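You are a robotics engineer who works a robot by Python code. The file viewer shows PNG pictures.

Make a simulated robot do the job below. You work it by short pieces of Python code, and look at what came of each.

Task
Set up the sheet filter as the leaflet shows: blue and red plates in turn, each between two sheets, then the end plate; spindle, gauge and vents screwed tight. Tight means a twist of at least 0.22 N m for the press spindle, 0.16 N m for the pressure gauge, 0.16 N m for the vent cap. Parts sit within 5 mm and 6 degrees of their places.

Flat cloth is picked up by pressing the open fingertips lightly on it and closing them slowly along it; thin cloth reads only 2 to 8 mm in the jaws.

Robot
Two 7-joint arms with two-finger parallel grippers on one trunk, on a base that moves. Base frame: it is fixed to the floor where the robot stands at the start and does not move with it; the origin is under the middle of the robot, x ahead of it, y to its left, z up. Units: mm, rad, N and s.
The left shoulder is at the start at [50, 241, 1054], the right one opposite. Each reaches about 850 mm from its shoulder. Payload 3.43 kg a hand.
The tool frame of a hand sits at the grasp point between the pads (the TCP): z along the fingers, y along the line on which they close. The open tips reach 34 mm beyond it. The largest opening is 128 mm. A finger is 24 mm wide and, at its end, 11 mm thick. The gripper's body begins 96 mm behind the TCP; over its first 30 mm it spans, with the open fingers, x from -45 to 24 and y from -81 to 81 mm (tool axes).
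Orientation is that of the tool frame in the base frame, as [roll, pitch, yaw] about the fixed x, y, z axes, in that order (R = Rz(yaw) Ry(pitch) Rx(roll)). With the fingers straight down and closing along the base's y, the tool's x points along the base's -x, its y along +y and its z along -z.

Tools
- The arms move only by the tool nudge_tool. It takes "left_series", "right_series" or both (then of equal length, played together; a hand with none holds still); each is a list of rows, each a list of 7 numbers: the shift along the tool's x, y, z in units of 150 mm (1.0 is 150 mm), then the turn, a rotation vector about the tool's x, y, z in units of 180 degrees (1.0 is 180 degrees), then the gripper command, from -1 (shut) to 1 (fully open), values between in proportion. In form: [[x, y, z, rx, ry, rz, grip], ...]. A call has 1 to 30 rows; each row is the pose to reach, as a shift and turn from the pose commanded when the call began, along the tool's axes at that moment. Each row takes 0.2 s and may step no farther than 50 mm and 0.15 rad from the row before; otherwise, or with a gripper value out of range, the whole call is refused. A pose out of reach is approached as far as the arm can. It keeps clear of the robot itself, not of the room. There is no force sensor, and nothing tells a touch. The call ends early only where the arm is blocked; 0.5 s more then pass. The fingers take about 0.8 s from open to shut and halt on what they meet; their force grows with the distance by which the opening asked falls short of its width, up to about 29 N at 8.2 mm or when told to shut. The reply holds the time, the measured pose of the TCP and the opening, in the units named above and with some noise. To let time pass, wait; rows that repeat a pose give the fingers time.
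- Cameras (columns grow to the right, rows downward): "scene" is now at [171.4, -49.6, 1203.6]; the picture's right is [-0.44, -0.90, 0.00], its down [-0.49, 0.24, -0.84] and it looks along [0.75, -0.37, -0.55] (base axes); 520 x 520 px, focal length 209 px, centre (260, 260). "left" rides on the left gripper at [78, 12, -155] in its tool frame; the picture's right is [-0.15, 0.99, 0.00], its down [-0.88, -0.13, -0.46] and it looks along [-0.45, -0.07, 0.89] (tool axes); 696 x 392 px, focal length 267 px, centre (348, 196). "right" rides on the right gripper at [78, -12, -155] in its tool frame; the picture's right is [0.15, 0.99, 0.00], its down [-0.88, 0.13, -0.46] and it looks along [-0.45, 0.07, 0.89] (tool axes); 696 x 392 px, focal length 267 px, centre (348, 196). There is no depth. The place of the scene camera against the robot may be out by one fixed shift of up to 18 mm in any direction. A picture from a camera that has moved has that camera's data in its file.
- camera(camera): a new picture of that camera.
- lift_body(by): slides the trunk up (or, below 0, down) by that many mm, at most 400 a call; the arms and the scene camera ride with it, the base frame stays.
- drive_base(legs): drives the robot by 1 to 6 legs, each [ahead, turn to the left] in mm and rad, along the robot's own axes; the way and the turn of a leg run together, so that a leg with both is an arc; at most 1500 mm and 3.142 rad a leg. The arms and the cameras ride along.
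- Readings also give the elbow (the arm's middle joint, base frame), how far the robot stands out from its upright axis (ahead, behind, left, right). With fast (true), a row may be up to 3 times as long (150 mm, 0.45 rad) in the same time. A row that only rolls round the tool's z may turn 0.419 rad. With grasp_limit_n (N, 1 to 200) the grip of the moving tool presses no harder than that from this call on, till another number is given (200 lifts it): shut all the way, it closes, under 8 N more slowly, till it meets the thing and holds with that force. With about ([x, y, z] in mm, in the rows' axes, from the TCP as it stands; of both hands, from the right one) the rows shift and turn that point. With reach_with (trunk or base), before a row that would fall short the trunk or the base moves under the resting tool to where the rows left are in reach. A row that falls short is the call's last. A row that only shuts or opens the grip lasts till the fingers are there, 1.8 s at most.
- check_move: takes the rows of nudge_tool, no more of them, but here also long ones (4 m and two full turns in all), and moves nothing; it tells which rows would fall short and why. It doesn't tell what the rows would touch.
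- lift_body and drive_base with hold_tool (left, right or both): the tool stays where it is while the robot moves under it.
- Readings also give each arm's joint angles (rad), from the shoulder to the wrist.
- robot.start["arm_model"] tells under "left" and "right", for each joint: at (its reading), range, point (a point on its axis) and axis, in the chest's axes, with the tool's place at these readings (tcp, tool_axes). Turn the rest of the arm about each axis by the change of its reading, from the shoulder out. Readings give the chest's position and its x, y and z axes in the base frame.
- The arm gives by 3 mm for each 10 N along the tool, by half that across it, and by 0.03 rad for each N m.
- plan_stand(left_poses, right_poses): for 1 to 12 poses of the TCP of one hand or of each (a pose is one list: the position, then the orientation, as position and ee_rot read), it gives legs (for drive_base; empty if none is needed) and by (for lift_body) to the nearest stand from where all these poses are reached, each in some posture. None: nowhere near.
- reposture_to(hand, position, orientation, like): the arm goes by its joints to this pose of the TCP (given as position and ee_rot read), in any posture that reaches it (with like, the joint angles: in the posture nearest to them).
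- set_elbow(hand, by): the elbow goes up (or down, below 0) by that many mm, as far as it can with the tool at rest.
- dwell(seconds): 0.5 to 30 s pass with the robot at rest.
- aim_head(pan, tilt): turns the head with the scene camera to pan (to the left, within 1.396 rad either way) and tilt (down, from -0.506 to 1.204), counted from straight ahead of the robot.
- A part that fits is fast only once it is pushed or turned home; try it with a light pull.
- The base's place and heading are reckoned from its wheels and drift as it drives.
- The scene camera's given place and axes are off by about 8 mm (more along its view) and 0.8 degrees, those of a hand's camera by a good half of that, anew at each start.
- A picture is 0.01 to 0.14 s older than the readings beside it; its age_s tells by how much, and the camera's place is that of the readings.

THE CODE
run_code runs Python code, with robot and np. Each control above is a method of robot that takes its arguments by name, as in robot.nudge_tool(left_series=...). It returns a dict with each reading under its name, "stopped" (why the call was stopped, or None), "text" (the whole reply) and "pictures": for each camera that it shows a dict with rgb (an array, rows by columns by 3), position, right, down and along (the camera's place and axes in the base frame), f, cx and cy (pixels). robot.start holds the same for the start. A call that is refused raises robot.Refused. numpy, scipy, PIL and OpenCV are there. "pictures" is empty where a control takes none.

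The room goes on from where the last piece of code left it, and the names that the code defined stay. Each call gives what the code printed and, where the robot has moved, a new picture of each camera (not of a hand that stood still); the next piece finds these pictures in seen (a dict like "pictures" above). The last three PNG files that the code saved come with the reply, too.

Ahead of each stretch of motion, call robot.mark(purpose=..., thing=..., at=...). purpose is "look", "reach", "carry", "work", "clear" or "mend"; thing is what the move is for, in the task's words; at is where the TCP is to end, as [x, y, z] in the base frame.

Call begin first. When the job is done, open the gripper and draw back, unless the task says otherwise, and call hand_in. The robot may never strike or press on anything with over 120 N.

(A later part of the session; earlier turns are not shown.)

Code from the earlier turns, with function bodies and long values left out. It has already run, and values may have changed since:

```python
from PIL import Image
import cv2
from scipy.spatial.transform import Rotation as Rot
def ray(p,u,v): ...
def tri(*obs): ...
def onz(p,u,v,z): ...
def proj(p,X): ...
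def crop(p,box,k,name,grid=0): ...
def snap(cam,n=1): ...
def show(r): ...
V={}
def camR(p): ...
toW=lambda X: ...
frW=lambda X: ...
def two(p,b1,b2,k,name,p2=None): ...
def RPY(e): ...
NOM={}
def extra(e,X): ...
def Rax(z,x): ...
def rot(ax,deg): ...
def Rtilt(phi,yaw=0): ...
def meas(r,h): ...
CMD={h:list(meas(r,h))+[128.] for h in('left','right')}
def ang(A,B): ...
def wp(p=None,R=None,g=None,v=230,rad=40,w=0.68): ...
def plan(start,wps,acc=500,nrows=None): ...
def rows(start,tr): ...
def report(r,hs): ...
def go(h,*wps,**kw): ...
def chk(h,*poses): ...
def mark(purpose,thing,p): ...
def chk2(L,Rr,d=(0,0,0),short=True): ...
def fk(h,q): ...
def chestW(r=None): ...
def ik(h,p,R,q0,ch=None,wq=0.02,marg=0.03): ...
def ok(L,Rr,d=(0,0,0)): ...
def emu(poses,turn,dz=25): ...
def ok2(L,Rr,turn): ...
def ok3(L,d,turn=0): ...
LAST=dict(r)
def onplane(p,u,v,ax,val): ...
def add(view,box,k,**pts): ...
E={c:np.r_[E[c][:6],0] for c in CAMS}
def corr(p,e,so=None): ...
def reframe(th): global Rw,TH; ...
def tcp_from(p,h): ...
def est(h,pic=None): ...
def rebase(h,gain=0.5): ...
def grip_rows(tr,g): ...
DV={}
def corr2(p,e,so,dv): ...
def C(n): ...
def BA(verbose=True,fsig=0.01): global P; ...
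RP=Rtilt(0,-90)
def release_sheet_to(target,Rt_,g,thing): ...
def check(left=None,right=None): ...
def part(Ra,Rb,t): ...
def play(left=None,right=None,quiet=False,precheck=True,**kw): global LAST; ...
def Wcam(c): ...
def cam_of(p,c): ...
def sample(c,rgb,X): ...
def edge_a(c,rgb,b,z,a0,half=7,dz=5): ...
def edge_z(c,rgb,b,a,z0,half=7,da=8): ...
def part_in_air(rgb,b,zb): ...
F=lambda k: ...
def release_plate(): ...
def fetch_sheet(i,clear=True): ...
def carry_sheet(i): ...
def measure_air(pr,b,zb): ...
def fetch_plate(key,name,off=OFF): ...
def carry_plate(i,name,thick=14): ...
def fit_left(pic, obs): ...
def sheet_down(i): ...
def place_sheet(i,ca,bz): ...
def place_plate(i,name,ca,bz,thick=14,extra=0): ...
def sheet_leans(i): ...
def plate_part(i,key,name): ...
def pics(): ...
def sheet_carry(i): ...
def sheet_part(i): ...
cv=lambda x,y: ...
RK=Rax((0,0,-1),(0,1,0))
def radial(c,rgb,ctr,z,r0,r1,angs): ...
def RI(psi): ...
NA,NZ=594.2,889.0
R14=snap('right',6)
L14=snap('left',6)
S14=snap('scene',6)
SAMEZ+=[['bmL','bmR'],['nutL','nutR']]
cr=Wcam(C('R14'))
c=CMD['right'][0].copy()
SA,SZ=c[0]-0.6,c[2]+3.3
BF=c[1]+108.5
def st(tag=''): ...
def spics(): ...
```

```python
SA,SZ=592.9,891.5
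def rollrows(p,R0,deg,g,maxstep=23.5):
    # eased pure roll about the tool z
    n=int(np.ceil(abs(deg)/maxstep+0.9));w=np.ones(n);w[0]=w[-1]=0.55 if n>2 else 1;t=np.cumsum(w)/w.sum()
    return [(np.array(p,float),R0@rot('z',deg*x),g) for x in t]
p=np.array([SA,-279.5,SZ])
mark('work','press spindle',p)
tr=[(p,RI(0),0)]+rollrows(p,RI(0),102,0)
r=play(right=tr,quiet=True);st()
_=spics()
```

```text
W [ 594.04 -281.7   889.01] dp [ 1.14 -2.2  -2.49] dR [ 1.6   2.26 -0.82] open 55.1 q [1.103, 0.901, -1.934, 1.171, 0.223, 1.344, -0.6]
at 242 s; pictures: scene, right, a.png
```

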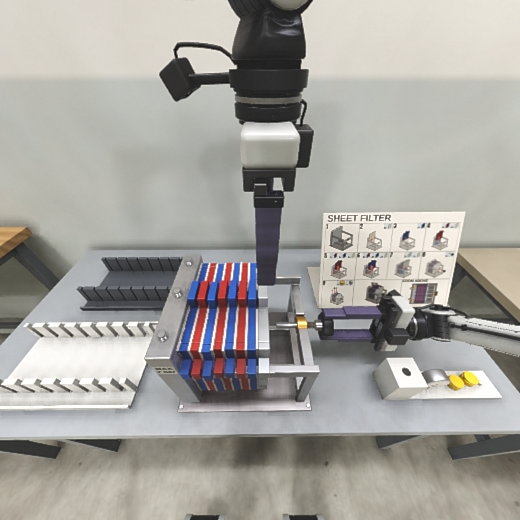

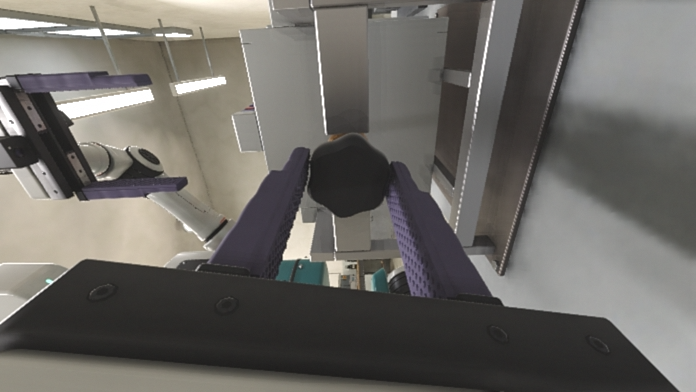

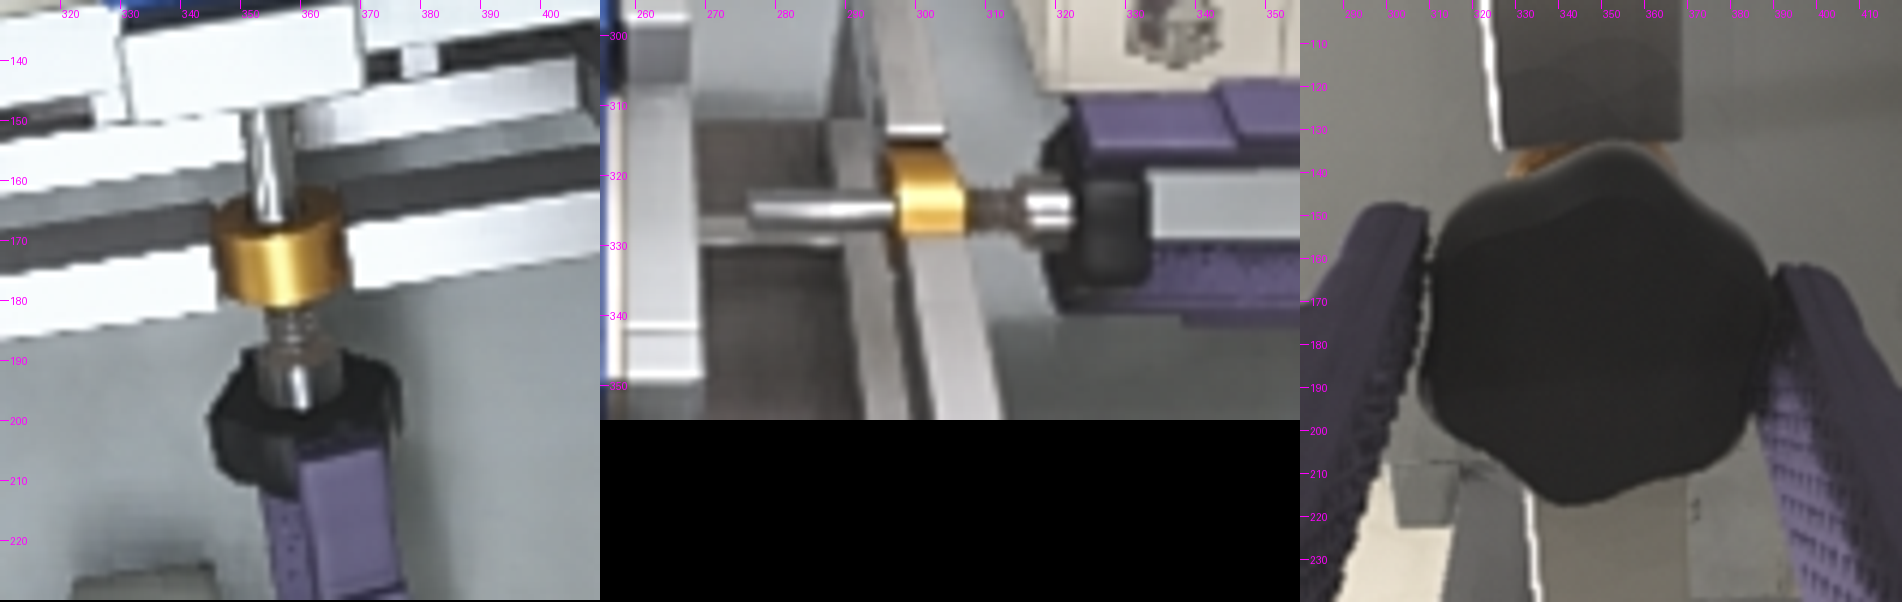

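```python
cl=corr(NOM['left'],E['left'])
for uv in((157,289),(558,242),(114,343),(613,290),(120,349),(605,299),(80,392),(640,318),(696,372)): print(uv,onplane(cl,*uv,0,24),onplane(cl,*uv,0,22))
Sx=snap('scene',8);cs=cam_of(Sx,'scene');p,R,_,_=est('right')
from PIL import ImageDraw
box=(340,270,470,400);k=8
crop(Sx,box,k,'b.png',10);im=Image.open('b.png');d=ImageDraw.Draw(im)
def drawbox(d,cam,p,R,xs,ys,zs,col,box,k):
    import itertools
    cs_=list(itertools.product(xs,ys,zs))
    for a in cs_:
        for b in cs_:
            if sum(x!=y for x,y in zip(a,b))==1:
                u=(proj(cam,p+R@np.array(a,float))-box[:2])*k;v=(proj(cam,p+R@np.array(b,float))-box[:2])*k;d.line([tuple(u),tuple(v)],fill=col)
drawbox(d,cs,p,R,(-24,24),(-70,70),(-142,-108),(255,0,0),box,k)
im.save('b.png')
Sx2=V['S14'][1];box=(380,280,510,380);crop(Sx2,box,k,'c.png',10);im=Image.open('c.png');d=ImageDraw.Draw(im)
drawbox(d,Wcam(C('S14')),np.array([594.45,-366.97,888.06]),RI(0),(-24,24),(-70,70),(-142,-108),(255,0,0),box,k);im.save('c.png')
```

```text
(157, 289) [ 24.   -62.77 -96.45] [ 22.   -65.29 -94.19]
(558, 242) [ 24.    61.66 -97.03] [ 22.    63.56 -94.79]
(114, 343) [  24.    -62.31 -115.  ] [  22.    -64.81 -113.39]
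(613, 290) [  24.     61.59 -115.22] [  22.     63.49 -113.63]
(120, 349) [  24.    -59.04 -116.96] [  22.    -61.43 -115.43]
(605, 299) [  24.     58.1  -117.34] [  22.     59.88 -115.82]
(80, 392) [  24.    -60.71 -126.71] [  22.    -63.16 -125.52]
(640, 318) [  24.     60.67 -122.61] [  22.     62.54 -121.28]
(696, 372) [  24.     59.93 -133.26] [  22.     61.78 -132.31]
at 242 s; pictures: b.png, c.png
```

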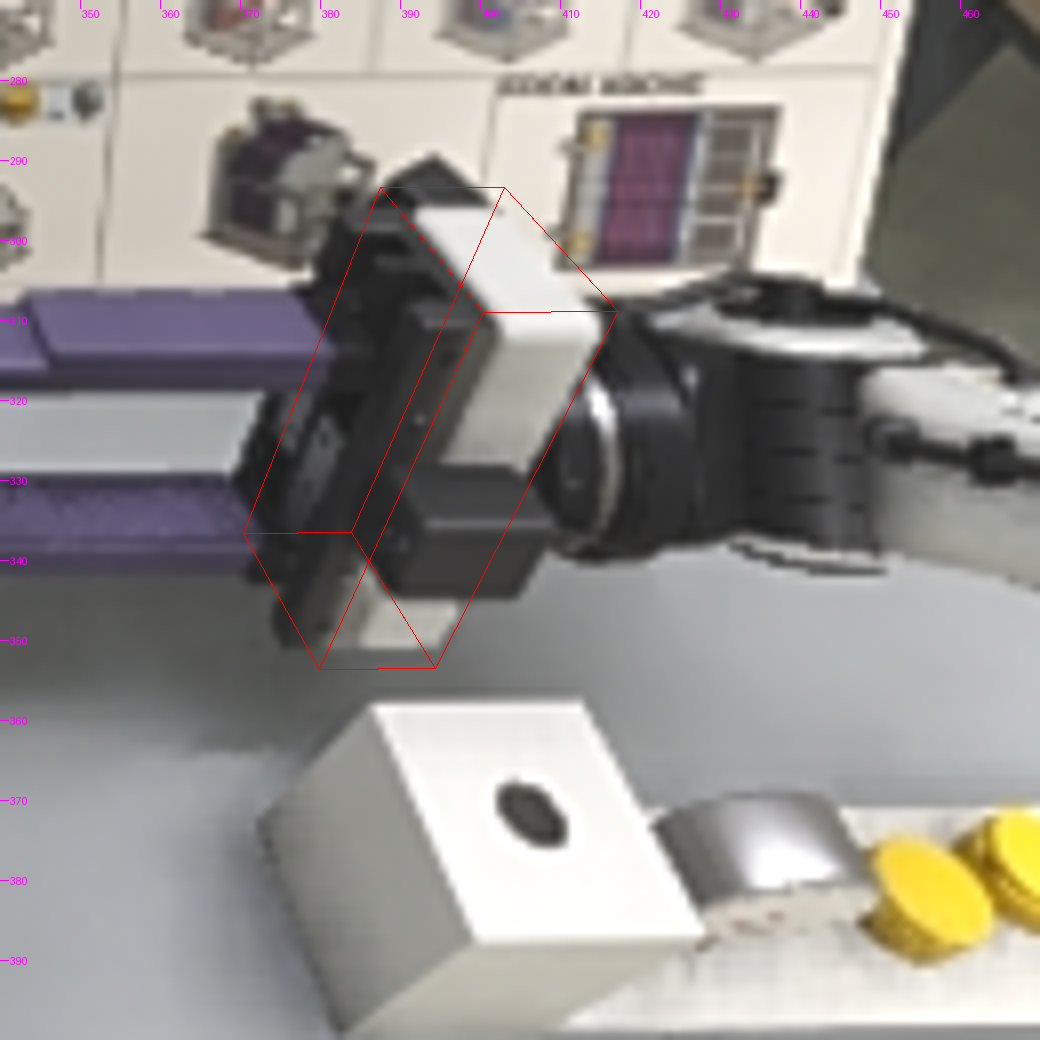

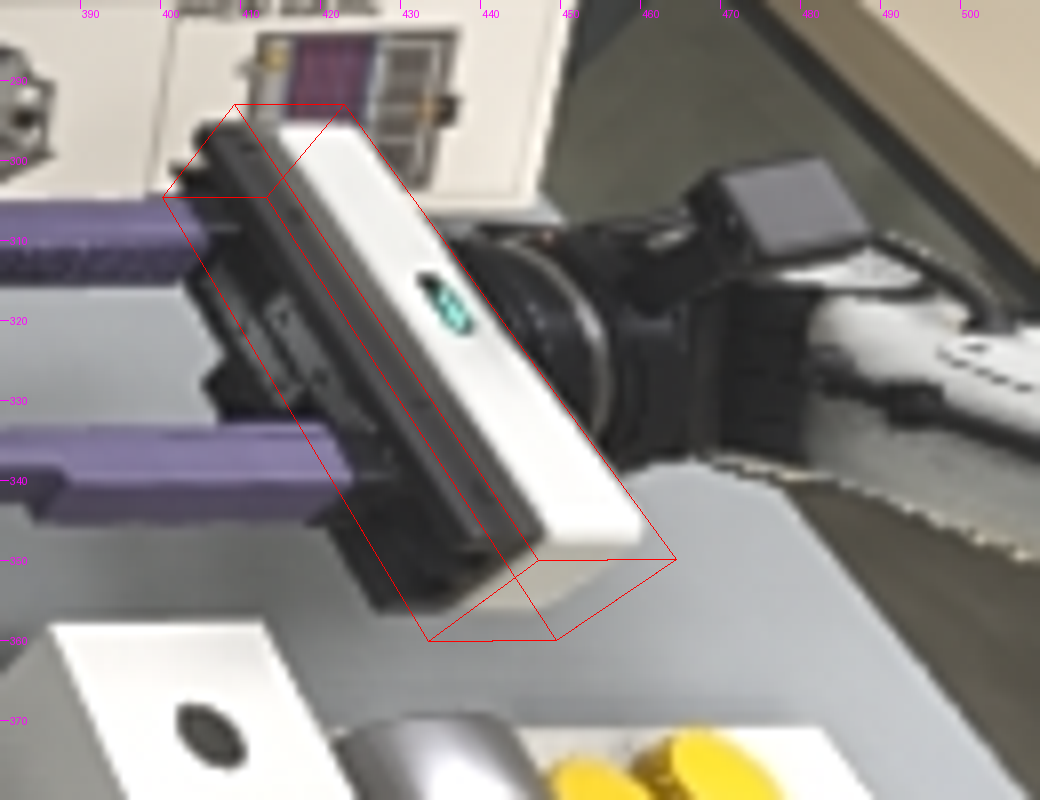

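```python
p=np.array([593.2,-279.0,891.0])
mark('work','press spindle',p)
r=play(right=rollrows(p,RI(102),81,0),quiet=True) if False else play(right=[(p,RI(102+8),0)]+rollrows(p,RI(110),73,0),quiet=True)
pa,_=st('turned')
p2=np.array([593.2,pa[1]-3.5,891.0])
r=play(right=[(p2,RI(183),0)],quiet=True);pb,_=st('pulled')
_=spics()
for lo in(-30,-50,-78):
    print(lo,check(right=rollrows(p2,RI(183),lo-183,70)+rollrows(p2,RI(lo),183-lo,70)))
```

```text
turned W [ 591.86 -281.58  889.54] dp [-1.34 -2.58 -1.46] dR [-0.81  0.61 -1.09] open 55.1 q [1.229, 0.857, -2.176, 1.173, 0.382, 1.368, 0.717]
pulled W [ 591.88 -281.58  889.55] dp [-1.32  3.5  -1.45] dR [-0.78  2.51  0.  ] open 55.1 q [1.227, 0.859, -2.175, 1.171, 0.382, 1.372, 0.719]
-30 right hand would fall short: row 9, 10, 11, 12 (row 9: joint 3, 7 at its end (1 is at the shoulder); short by 1.0 mm and 0.349 rad; another posture of the arm reaches the last pose; with reach_with the robot looks for a place from which the rows are in reach)
-50 right hand would fall short: row 9, 10, 13, 14 (row 9: joint 3, 7 at its end (1 is at the shoulder); short by 1.0 mm and 0.401 rad; another posture of the arm reaches the last pose; with reach_with the robot looks for a place from which the rows are in reach)
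-78 right hand would fall short: row 9, 10, 11, 16, 17, 18 (row 9: joint 3, 7 at its end (1 is at the shoulder); short by 2.0 mm and 0.611 rad; another posture of the arm reaches the last pose; with reach_with the robot looks for a place from which the rows are in reach)
at 244 s; pictures: scene, right, a.png
```

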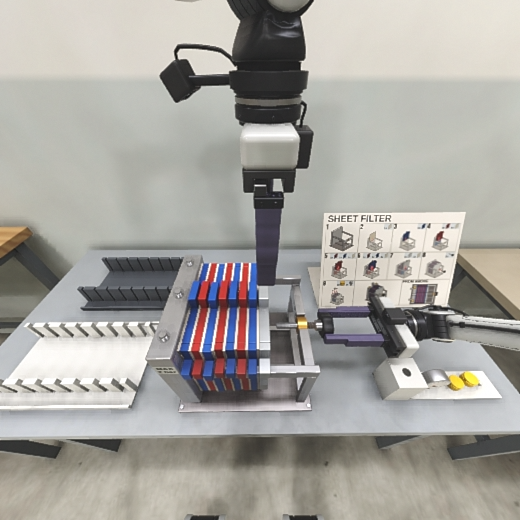

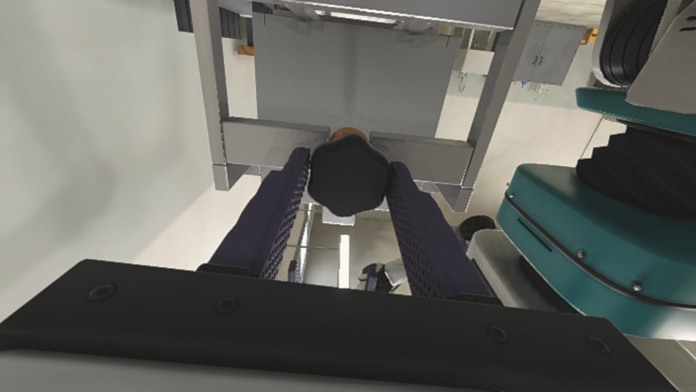

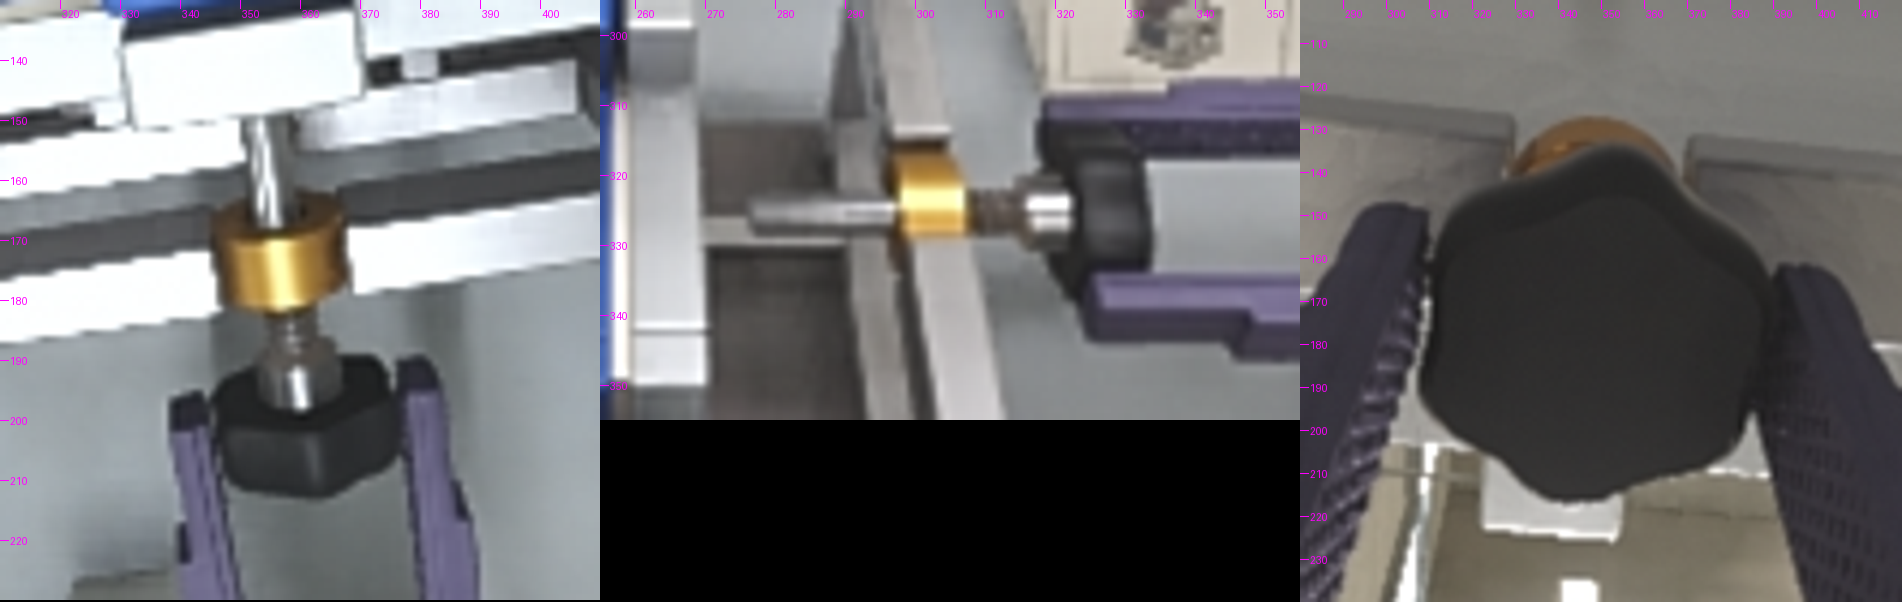

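```python
def rows(start,tr):
    p0,R0=start[0],start[1];out=[];prev=np.zeros(3)
    for p,R,g in tr:
        rv=Rot.from_matrix(R0.T@R).as_rotvec();n=np.linalg.norm(rv)
        if n>1e-6:
            cands=[rv/n*(n+k*2*np.pi) for k in(-2,-1,0,1)];rv=min(cands,key=lambda x:np.linalg.norm(x-prev))
        prev=rv;out.append([float(x) for x in np.r_[R0.T@(p-p0)/150,rv/np.pi,np.clip(g/64-1,-1,1)]])
    return out
for lo in(-30,-50,-65,-78):
    print(lo,check(right=rollrows(p2,RI(183),lo-183,70)+rollrows(p2,RI(lo),183-lo,70)))
print([ (k,v) for k,v in LAST.items() if 'allow' in k])
```

```text
-30 every row is in reach
-50 every row is in reach
-65 every row is in reach
-78 every row is in reach
[("right joints allow a turn about the tool's z of", [2.443, -4.014])]
at 244 s; pictures: scene
```

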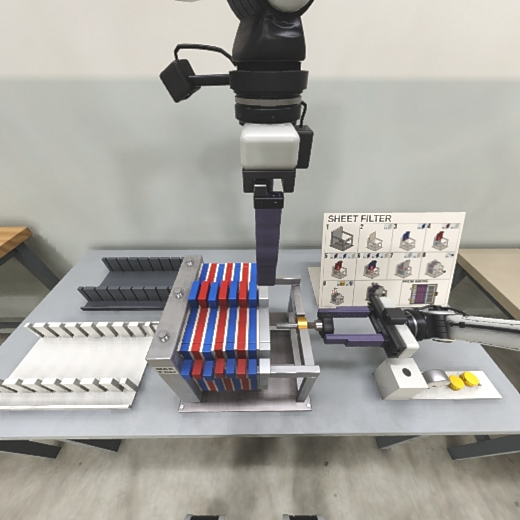

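```python
def stroke_rows(p0,p1,R0,deg,g):
    sg=np.sign(deg);e=8*sg;n=int(np.ceil((abs(deg)-16)/23.6));pm=(np.array(p0)+np.array(p1))/2
    out=[(pm,R0@rot('z',e),g)]+[(pm,R0@rot('z',e+(deg-2*e)*(k+1)/n),g) for k in range(n)]+[(np.array(p1,float),R0@rot('z',deg),g)]
    return out
CRT=corr(NOM['right'],E['right'])
def lobes(pic,z=15.):
    angs=np.radians(np.arange(0,360,4));rs=[]
    for rr,pr,g in radial(CRT,pic['rgb'],(0,0),z,19,31,angs):
        l=pr.mean(1);base=l[:10].mean();d=np.abs(pr-pr[:10].mean(0)).max(1);rs.append(rr[np.argmax(d>9)] if (d>9).any() else np.nan)
    rs=np.array(rs);m=(np.abs(angs-np.pi)<1.2)&np.isfinite(rs)
    A_=np.c_[np.ones_like(angs),np.cos(angs),np.sin(angs),np.cos(6*angs),np.sin(6*angs)][m];co=np.linalg.lstsq(A_,rs[m],rcond=None)[0]
    return round(float(np.degrees(np.arctan2(co[4],co[3]))/6),1),co[:3].round(1)
SA,SZ=593.0,890.6;PITCH=4.6;KB=-281.6
def spindle_stroke(lo=-57,hi=183,g=52):
    global KB
    p0=CMD['right'][0].copy();Rc=CMD['right'][1];pk=np.array([SA,KB,SZ]);adv=PITCH*(hi-lo)/360;p1=pk+[0,adv,0]
    mark('work','press spindle',p1)
    tr=[(p0,Rc,68)]+stroke_rows(p0,pk,Rc,lo-183,68)+[(pk,RI(lo),g)]+stroke_rows(pk,p1,RI(lo),hi-lo,g)
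    r=play(right=tr,quiet=True);p,rv=st('t=%s'%r['time']);KB=p1[1]
    return rv
print(lobes(snap('right',3)))
spindle_stroke();L_,S_,R_=spics();print(lobes(R_))
```

```text
(0.4, array([25.9,  0.7,  0.5]))
t=250.5 W [ 592.19 -278.74  890.19] dp [-0.81 -0.21 -0.41] dR [ 2.93 -0.59  0.58] open 55.6 q [1.018, 0.915, -1.784, 1.18, 0.129, 1.326, 0.867]
(-0.0, array([25.9,  1.7,  0.5]))
at 251 s; pictures: scene, right, a.png
```

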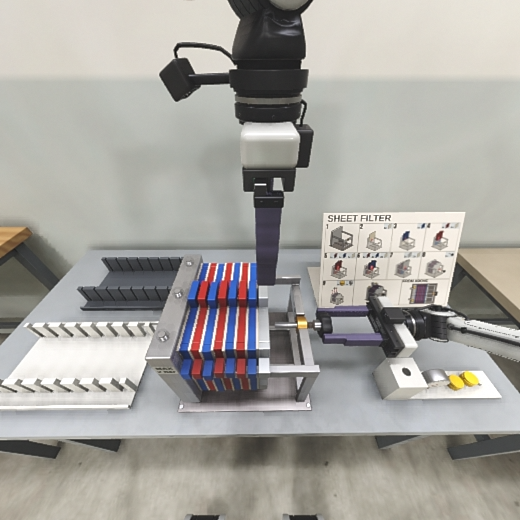

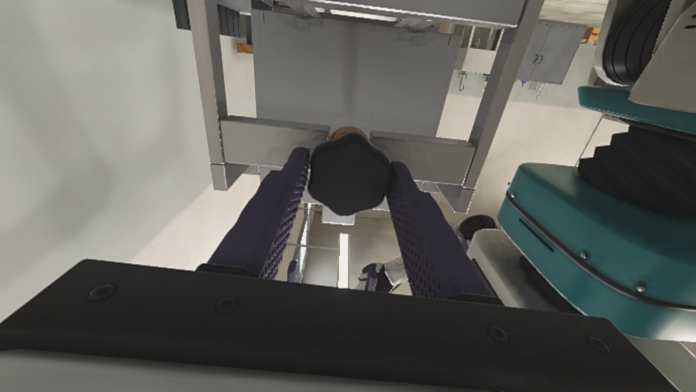

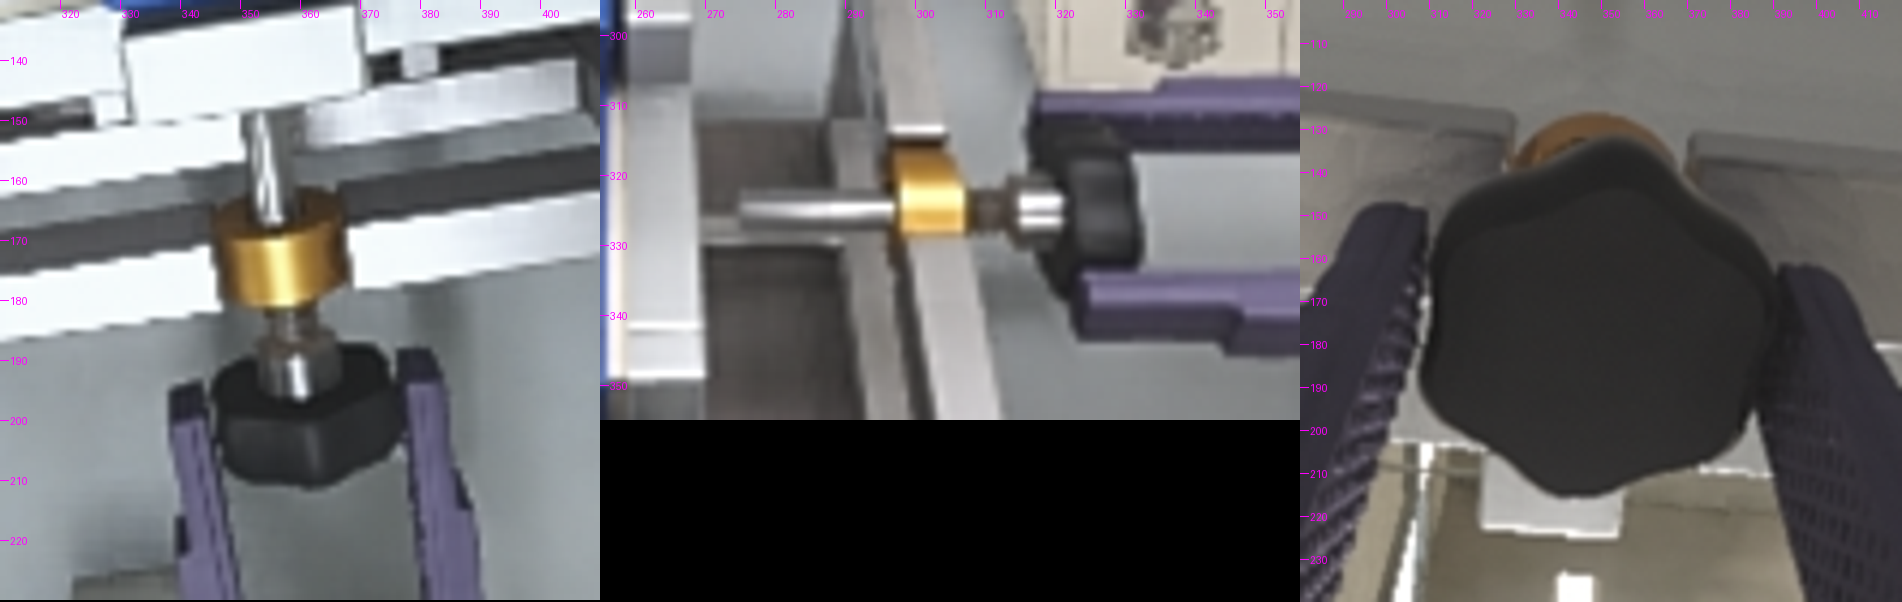

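```python
PITCH=4.2
for k in range(4):
    rv=spindle_stroke();ph,co=lobes(snap('right',3));print('  lobes',ph,co)
    if rv[1]<-7 or abs(ph)>4: break
L_,S_,R_=spics()
```

```text
t=257.3 W [ 592.3  -275.76  889.58] dp [-0.7  -0.02 -1.02] dR [1.91 3.34 1.4 ] open 55.6 q [1.009, 0.913, -1.766, 1.185, 0.117, 1.318, 0.878]
  lobes -0.4 [25.6  1.3  0.5]
t=264.3 W [ 592.18 -273.27  889.73] dp [-0.82 -0.34 -0.87] dR [ 1.12  1.76 -2.72] open 55.6 q [0.983, 0.915, -1.724, 1.192, 0.093, 1.306, 0.888]
  lobes -0.6 [25.8  1.6  0.5]
t=270.7 W [ 592.64 -270.61  890.16] dp [-0.36 -0.48 -0.44] dR [4.09 3.95 1.22] open 55.6 q [0.991, 0.911, -1.735, 1.197, 0.099, 1.302, 0.89]
  lobes 0.2 [26.   2.2  0.6]
t=277.2 W [ 592.84 -267.56  890.73] dp [-0.16 -0.22  0.13] dR [1.36 5.12 0.12] open 55.6 q [0.997, 0.909, -1.744, 1.206, 0.103, 1.29, 0.887]
  lobes 1.2 [25.7  1.3  0.5]
at 277 s; pictures: scene, right, a.png
```

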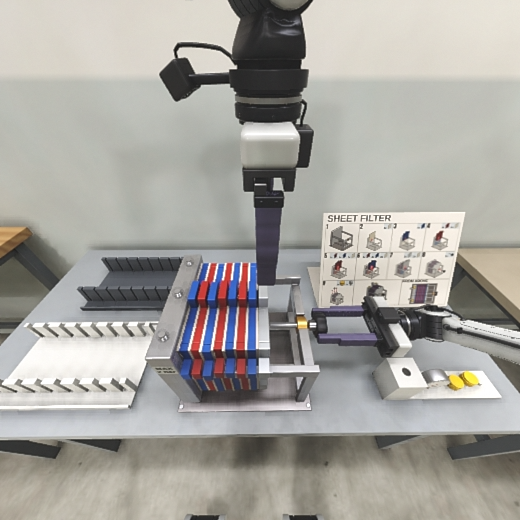

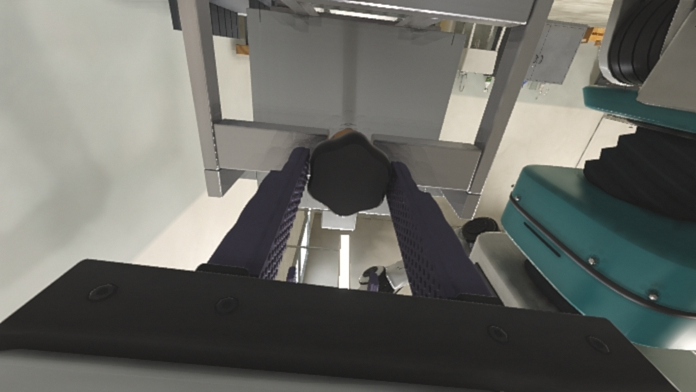

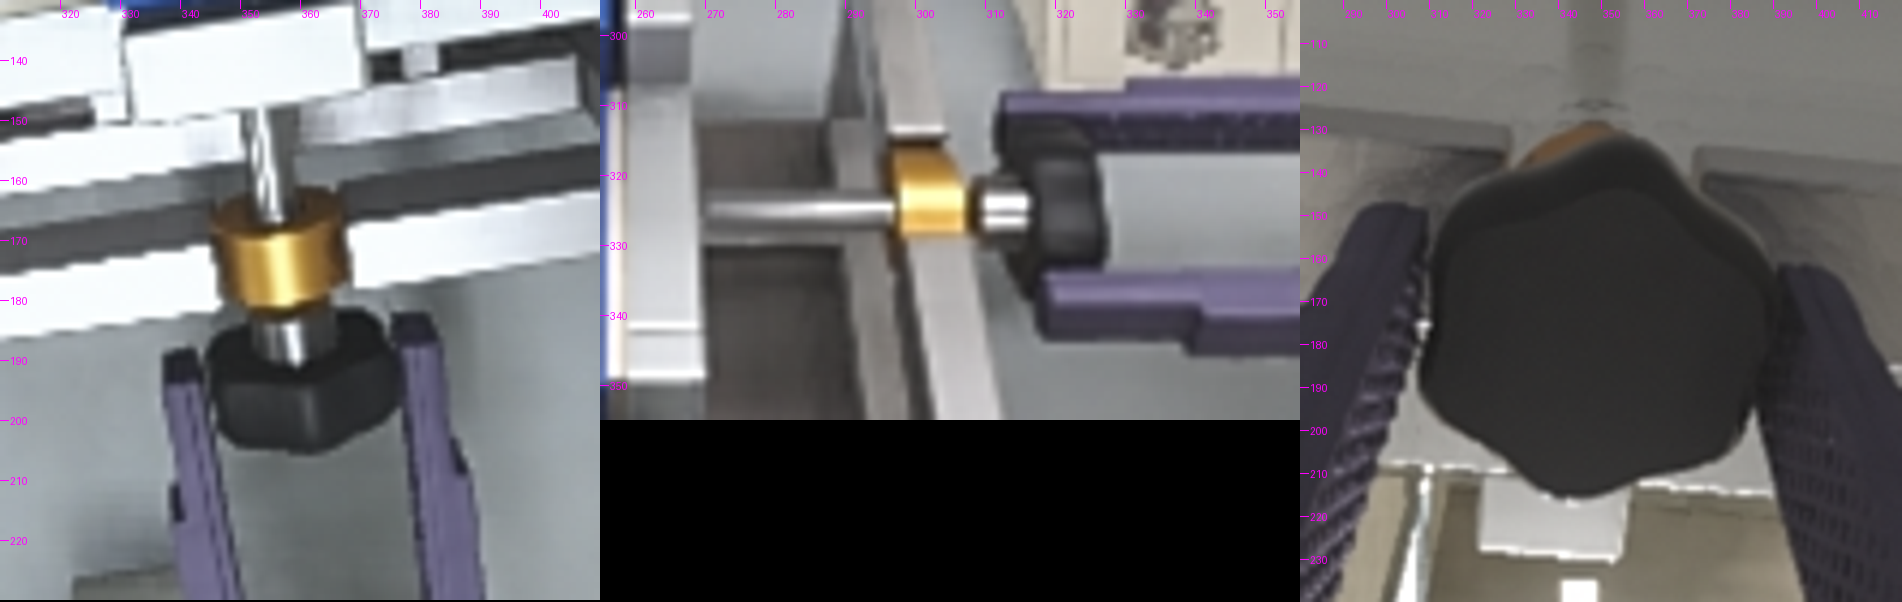

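```python
PITCH=4.0;KB=-267.6
rv=spindle_stroke();L_,S_,R_=spics();print(lobes(R_))
```

```text
t=284.3 W [ 592.15 -264.49  889.54] dp [-0.85  0.45 -1.06] dR [-2.42  4.64 -1.67] open 55.6 q [0.981, 0.909, -1.721, 1.211, 0.089, 1.279, 0.892]
(1.3, array([25.7,  1. ,  0.6]))
at 284 s; pictures: scene, a.png
```

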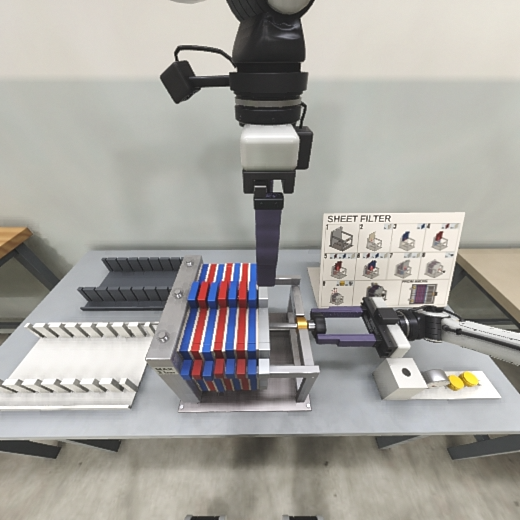

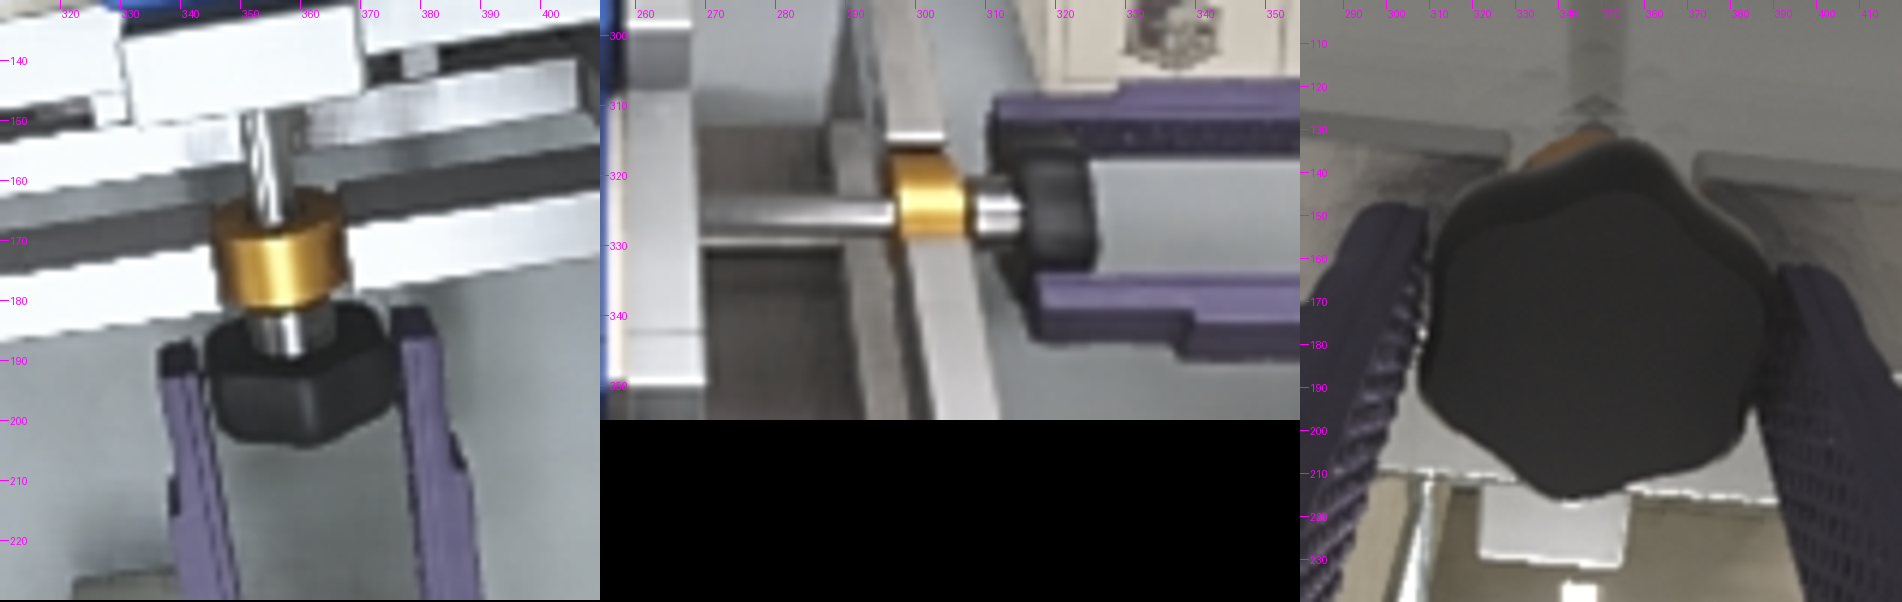

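```python
PITCH=3.2;KB=-264.7
rv=spindle_stroke();L_,S_,R_=spics();print(lobes(R_))
print(1000*Rot.from_matrix(meas(LAST,'right')[1]@CMD['right'][1].T).as_rotvec(),1000*Rot.from_matrix(tcp_from(R_,'right')[1]@CMD['right'][1].T).as_rotvec())
```

```text
t=291.2 W [ 592.53 -263.03  892.67] dp [-0.47 -0.47  2.07] dR [ 3.74 -4.76 -0.93] open 55.6 q [0.997, 0.909, -1.742, 1.218, 0.106, 1.278, 0.878]
(-2.4, array([25.2,  3.6,  0.4]))
[ 2.55 -6.64 -1.86] [ 4.93 -2.89  0.  ]
at 291 s; pictures: scene, right, a.png
```

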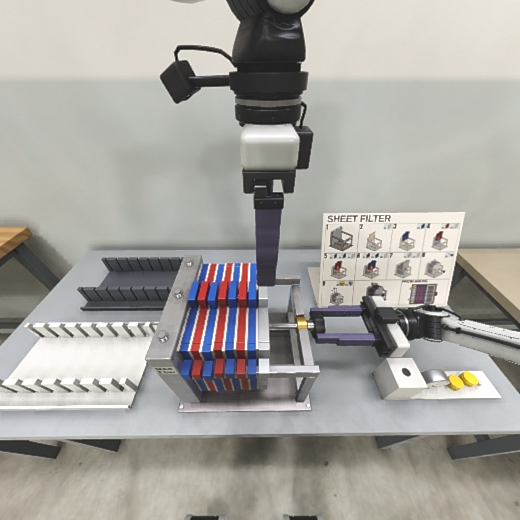

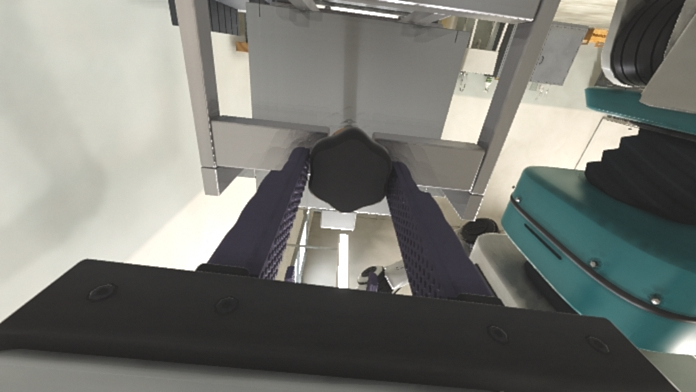

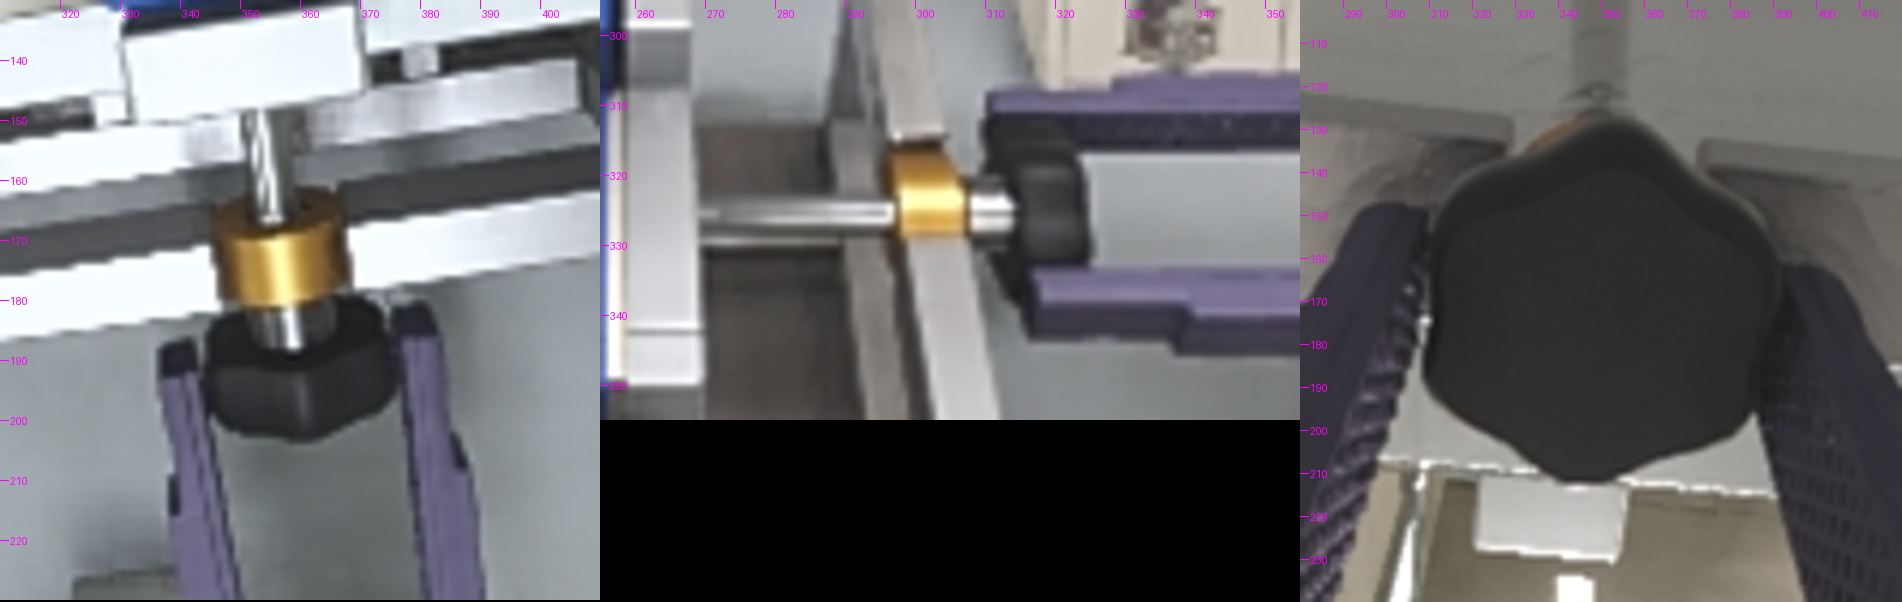

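```python
def rot_between(pa,pb,mask=None):
    # rotation (in tool axes, mrad) of the hand between two right pictures, from far features
    ga=cv2.cvtColor(pa['rgb'],cv2.COLOR_RGB2GRAY);gb=cv2.cvtColor(pb['rgb'],cv2.COLOR_RGB2GRAY)
    m=np.zeros_like(ga);m[5:130,5:-5]=255;m[130:200,5:150]=255;m[130:230,540:-5]=255
    if mask is not None: m=mask
    pts=cv2.goodFeaturesToTrack(ga,300,0.02,6,mask=m)
    gb=np.clip((gb-gb[m>0].mean())*ga[m>0].std()/gb[m>0].std()+ga[m>0].mean(),0,255).astype(np.uint8)
    q,s_,_=cv2.calcOpticalFlowPyrLK(ga,gb,pts,None,winSize=(15,15),maxLevel=3)
    a=pts[s_[:,0]==1,0];b=q[s_[:,0]==1,0]
    da=np.array([ray(CRT,u+.5,v+.5)[1] for u,v in a]);db=np.array([ray(CRT,u+.5,v+.5)[1] for u,v in b]);w=np.ones(len(a))
    for _ in range(5):
        Rr_,_x=Rot.align_vectors(da,db,weights=w);e=np.linalg.norm(da-Rr_.apply(db),axis=1)*267;w=1/(1+(e/0.4)**2)
    return 1000*Rr_.as_rotvec(),len(a),np.median(e).round(2)
p=np.array([593.0,-263.0,891.4]);R0_=CMD['right'][1]
mark('work','press spindle',p)
r=play(right=[(CMD['right'][0],R0_,0),(CMD['right'][0],R0_,0),(p,RI(186),0),(p,RI(189),0)],quiet=True);st()
RA=snap('right',4);print(lobes(RA),rot_between(R_,RA),'commanded',np.radians(6)*1000)
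print(1000*Rot.from_matrix(meas(LAST,'right')[1]@CMD['right'][1].T).as_rotvec(),1000*Rot.from_matrix(tcp_from(RA,'right')[1]@CMD['right'][1].T).as_rotvec())
two(R_,(280,100,420,240),(280,100,420,240),4.5,'a.png',RA)
```

```text
W [ 592.8  -263.1   892.12] dp [-0.2  -0.1   0.72] dR [  6.6  -13.87  -1.81] open 54.8 q [1.002, 0.904, -1.754, 1.213, 0.117, 1.283, 0.963]
(-6.3, array([25.1,  3.4,  0.1])) (array([-6.37, -0.62, 92.1 ]), 104, np.float64(1.76)) commanded 104.71975511965978
[  5.65 -14.4   -2.24] [  7.55 -13.33  -1.38]
at 294 s; pictures: scene, right, a.png
```

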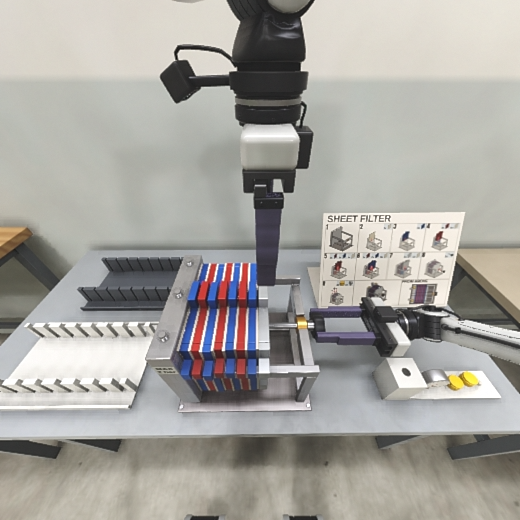

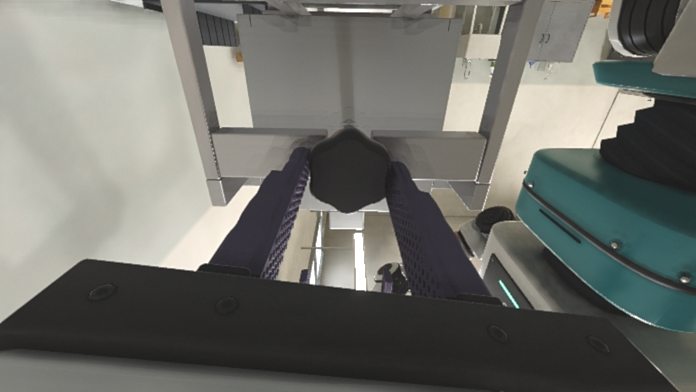

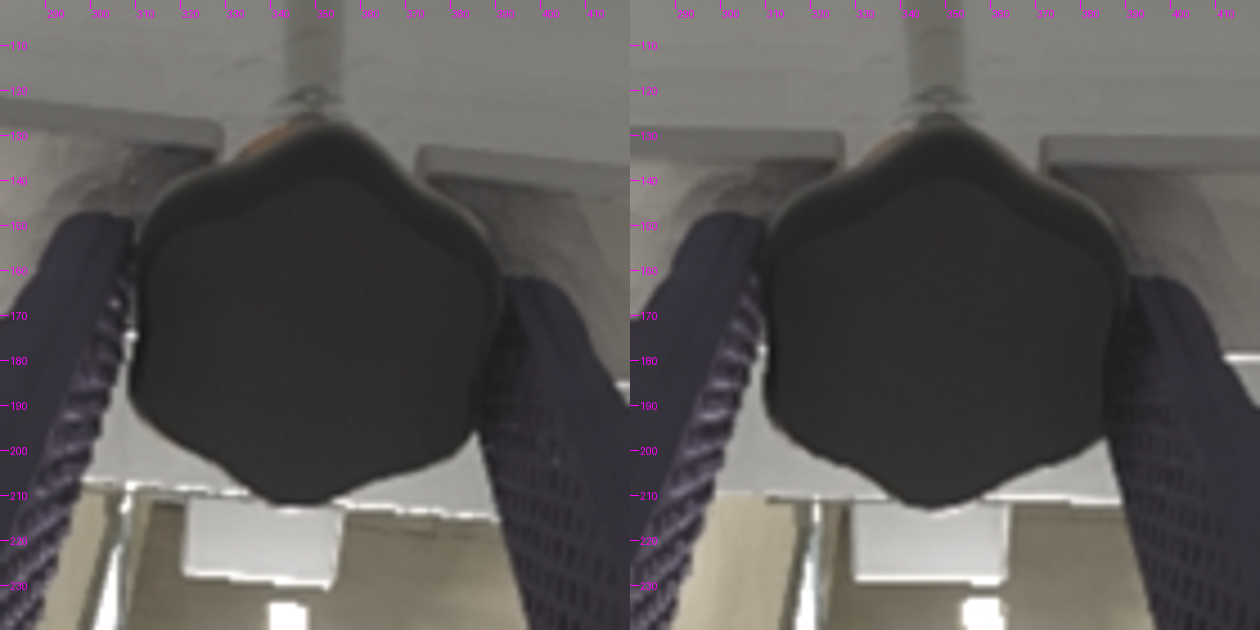

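```python
p=CMD['right'][0].copy()
mark('clear','press spindle',p+[0,-40,0])
r=play(right=[(p,RI(189),70)],quiet=True);st('open')
RB=snap('right',4);print(rot_between(RA,RB))
def emu2(poses,turn,dz=0):
    c=chestW()[0]*[1,1,0];T=rot('z',-np.degrees(turn));return [(T@(np.array(p,float)-c)+c-[0,0,dz],T@R) for p,R in poses]
ROL=rot('x',-55)@RP
def okk(Rr,turn,dz=0):
    L=[((594,230,1060),ROL)]*len(Rr);L=emu2(L,turn,dz);Rr=emu2(Rr,turn,dz)
    pre=[(p+[0,-60,0],RI(189)),(p+[0,-70,60],RI(90)),(p+[0,-70,100],RI(0))]
    Rr=pre+Rr;L=[L[0]]*3+L
    return robot.check_move(left_series=rows(CMD['left'],[(a,b,64) for a,b in L]),right_series=rows(CMD['right'],[(a,b,64) for a,b in Rr]))['text'][:170]
for turn in(0,0.2,0.3,0.4):
    print(turn)
    for st_,pk in(((593.3,42,1085),(514,-507,820)),((678,42,1045),(521,-617,785)),((508,42,1045),(514,-576,785))):
        st_=np.array(st_,float);pk=np.array(pk,float)
        print('  ',okk([(pk+[0,0,80],RK),(pk,RK),(pk+[0,0,320],RK),(st_+[0,0,70],rot('z',90)@RK),(st_,rot('z',90)@RK),(st_,rot('z',-60)@RK)],turn))
```

```text
open W [ 592.14 -263.42  890.64] dp [-0.86 -0.42 -0.76] dR [ 7.95  1.36 -0.71] open 69.6 q [1.002, 0.902, -1.758, 1.211, 0.12, 1.283, 0.977]
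(array([-1.8 ,  1.71, 17.16]), 118, np.float64(0.58))
0
   right hand would fall short: row 7, 9 (row 7: the arm would meet the robot's body; short by 12.0 mm and 0.035 rad; no clear posture reaches the last pose from here; it do
   right hand would fall short: row 7, 8, 9 (row 7: the arm would meet the robot's body; short by 60.0 mm and 0.209 rad; no clear posture reaches the last pose from here; it
   right hand would fall short: row 9 (row 9: the arm would meet the robot's body; short by 1.0 mm and 3.264 rad; another posture of the arm reaches the last pose; with reac
0.2
   right hand would fall short: row 7, 8, 9 (row 7: joint 2 at its end (1 is at the shoulder); short by 215.0 mm and 0.908 rad; no clear posture reaches the last pose from h
   right hand would fall short: row 7, 8, 9 (row 7: joint 1, 2 at its end (1 is at the shoulder); short by 235.0 mm and 0.803 rad; no clear posture reaches the last pose fro
   right hand would fall short: row 7, 8, 9 (row 7: joint 1, 2 at its end (1 is at the shoulder); short by 195.0 mm and 0.75 rad; no clear posture reaches the last pose from
0.3
   right hand would fall short: row 7, 8, 9 (row 7: joint 1, 2 at its end (1 is at the shoulder); short by 168.0 mm and 0.681 rad; no clear posture reaches the last pose fro
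   right hand would fall short: row 7, 8, 9 (row 7: joint 1, 2 at its end (1 is at the shoulder); short by 180.0 mm and 0.611 rad; the last pose is in reach with the trunk m
   right hand would fall short: row 7, 8, 9 (row 7: joint 2 at its end (1 is at the shoulder); short by 156.0 mm and 0.541 rad; no clear posture reaches the last pose from h
0.4
   right hand would fall short: row 7, 8, 9 (row 7: joint 1, 2 at its end (1 is at the shoulder); short by 120.0 mm and 0.489 rad; no clear posture reaches the last pose fro
   right hand would fall short: row 7, 8, 9 (row 7: joint 1, 2 at its end (1 is at the shoulder); short by 123.0 mm and 0.367 rad; another posture of the arm reaches the las
   right hand would fall short: row 7, 8, 9 (row 7: joint 1, 2 at its end (1 is at the shoulder); short by 113.0 mm and 0.384 rad; no clear posture reaches the last pose fro
at 294 s; pictures: scene, right
```

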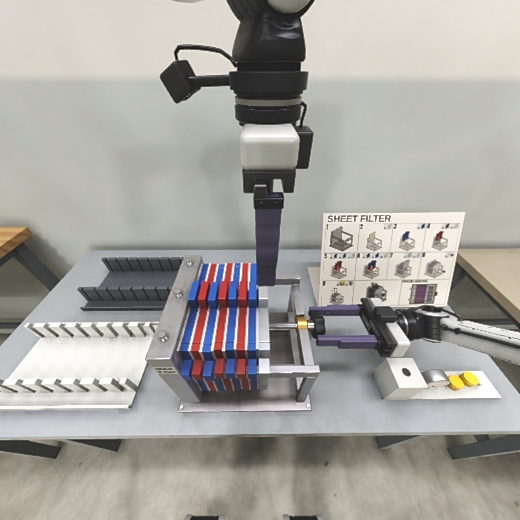

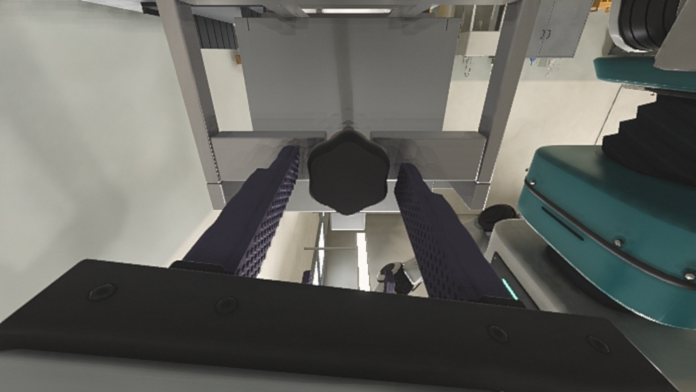

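```python
for turn,dz in((0.15,0),(0.22,0),(0.3,0)):
    print(turn,dz)
    for st_,pk in(((593.3,42,1080),(514,-507,820)),((678,42,1040),(521,-617,785)),((508,42,1040),(514,-576,785))):
        st_=np.array(st_,float);pk=np.array(pk,float);Ra=rot('z',100)@RK
        print('  ',okk([(pk+[0,0,80],RK),(pk,RK),(pk+[0,0,90],RK),((600,-380,980),rot('z',30)@RK),((620,-180,1110),rot('z',70)@RK),(st_+[0,0,40],Ra),(st_,Ra),(st_,rot('z',-20)@RK),(st_,rot('z',-140)@RK)],turn,dz))
```

```text
0.15 0
   right hand would fall short: row 11 (row 11: the arm would meet the robot's body; short by 1.0 mm and 2.286 rad; no clear posture reaches the last pose from here; it does
   right hand would fall short: row 11 (row 11: the arm would meet the robot's body; short by 0.0 mm and 2.845 rad; no clear posture reaches the last pose from here; it does
   every row is in reach
0.22 0
   every row is in reach
   right hand would fall short: row 11 (row 11: the arm would meet the robot's body; short by 1.0 mm and 2.513 rad; no clear posture reaches the last pose from here; it does
   every row is in reach
0.3 0
   every row is in reach
   right hand would fall short: row 11 (row 11: the arm would meet the robot's body; short by 0.0 mm and 2.077 rad; the last pose is in reach with the trunk moved by -50.0 m
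   every row is in reach
at 294 s; pictures: scene
```

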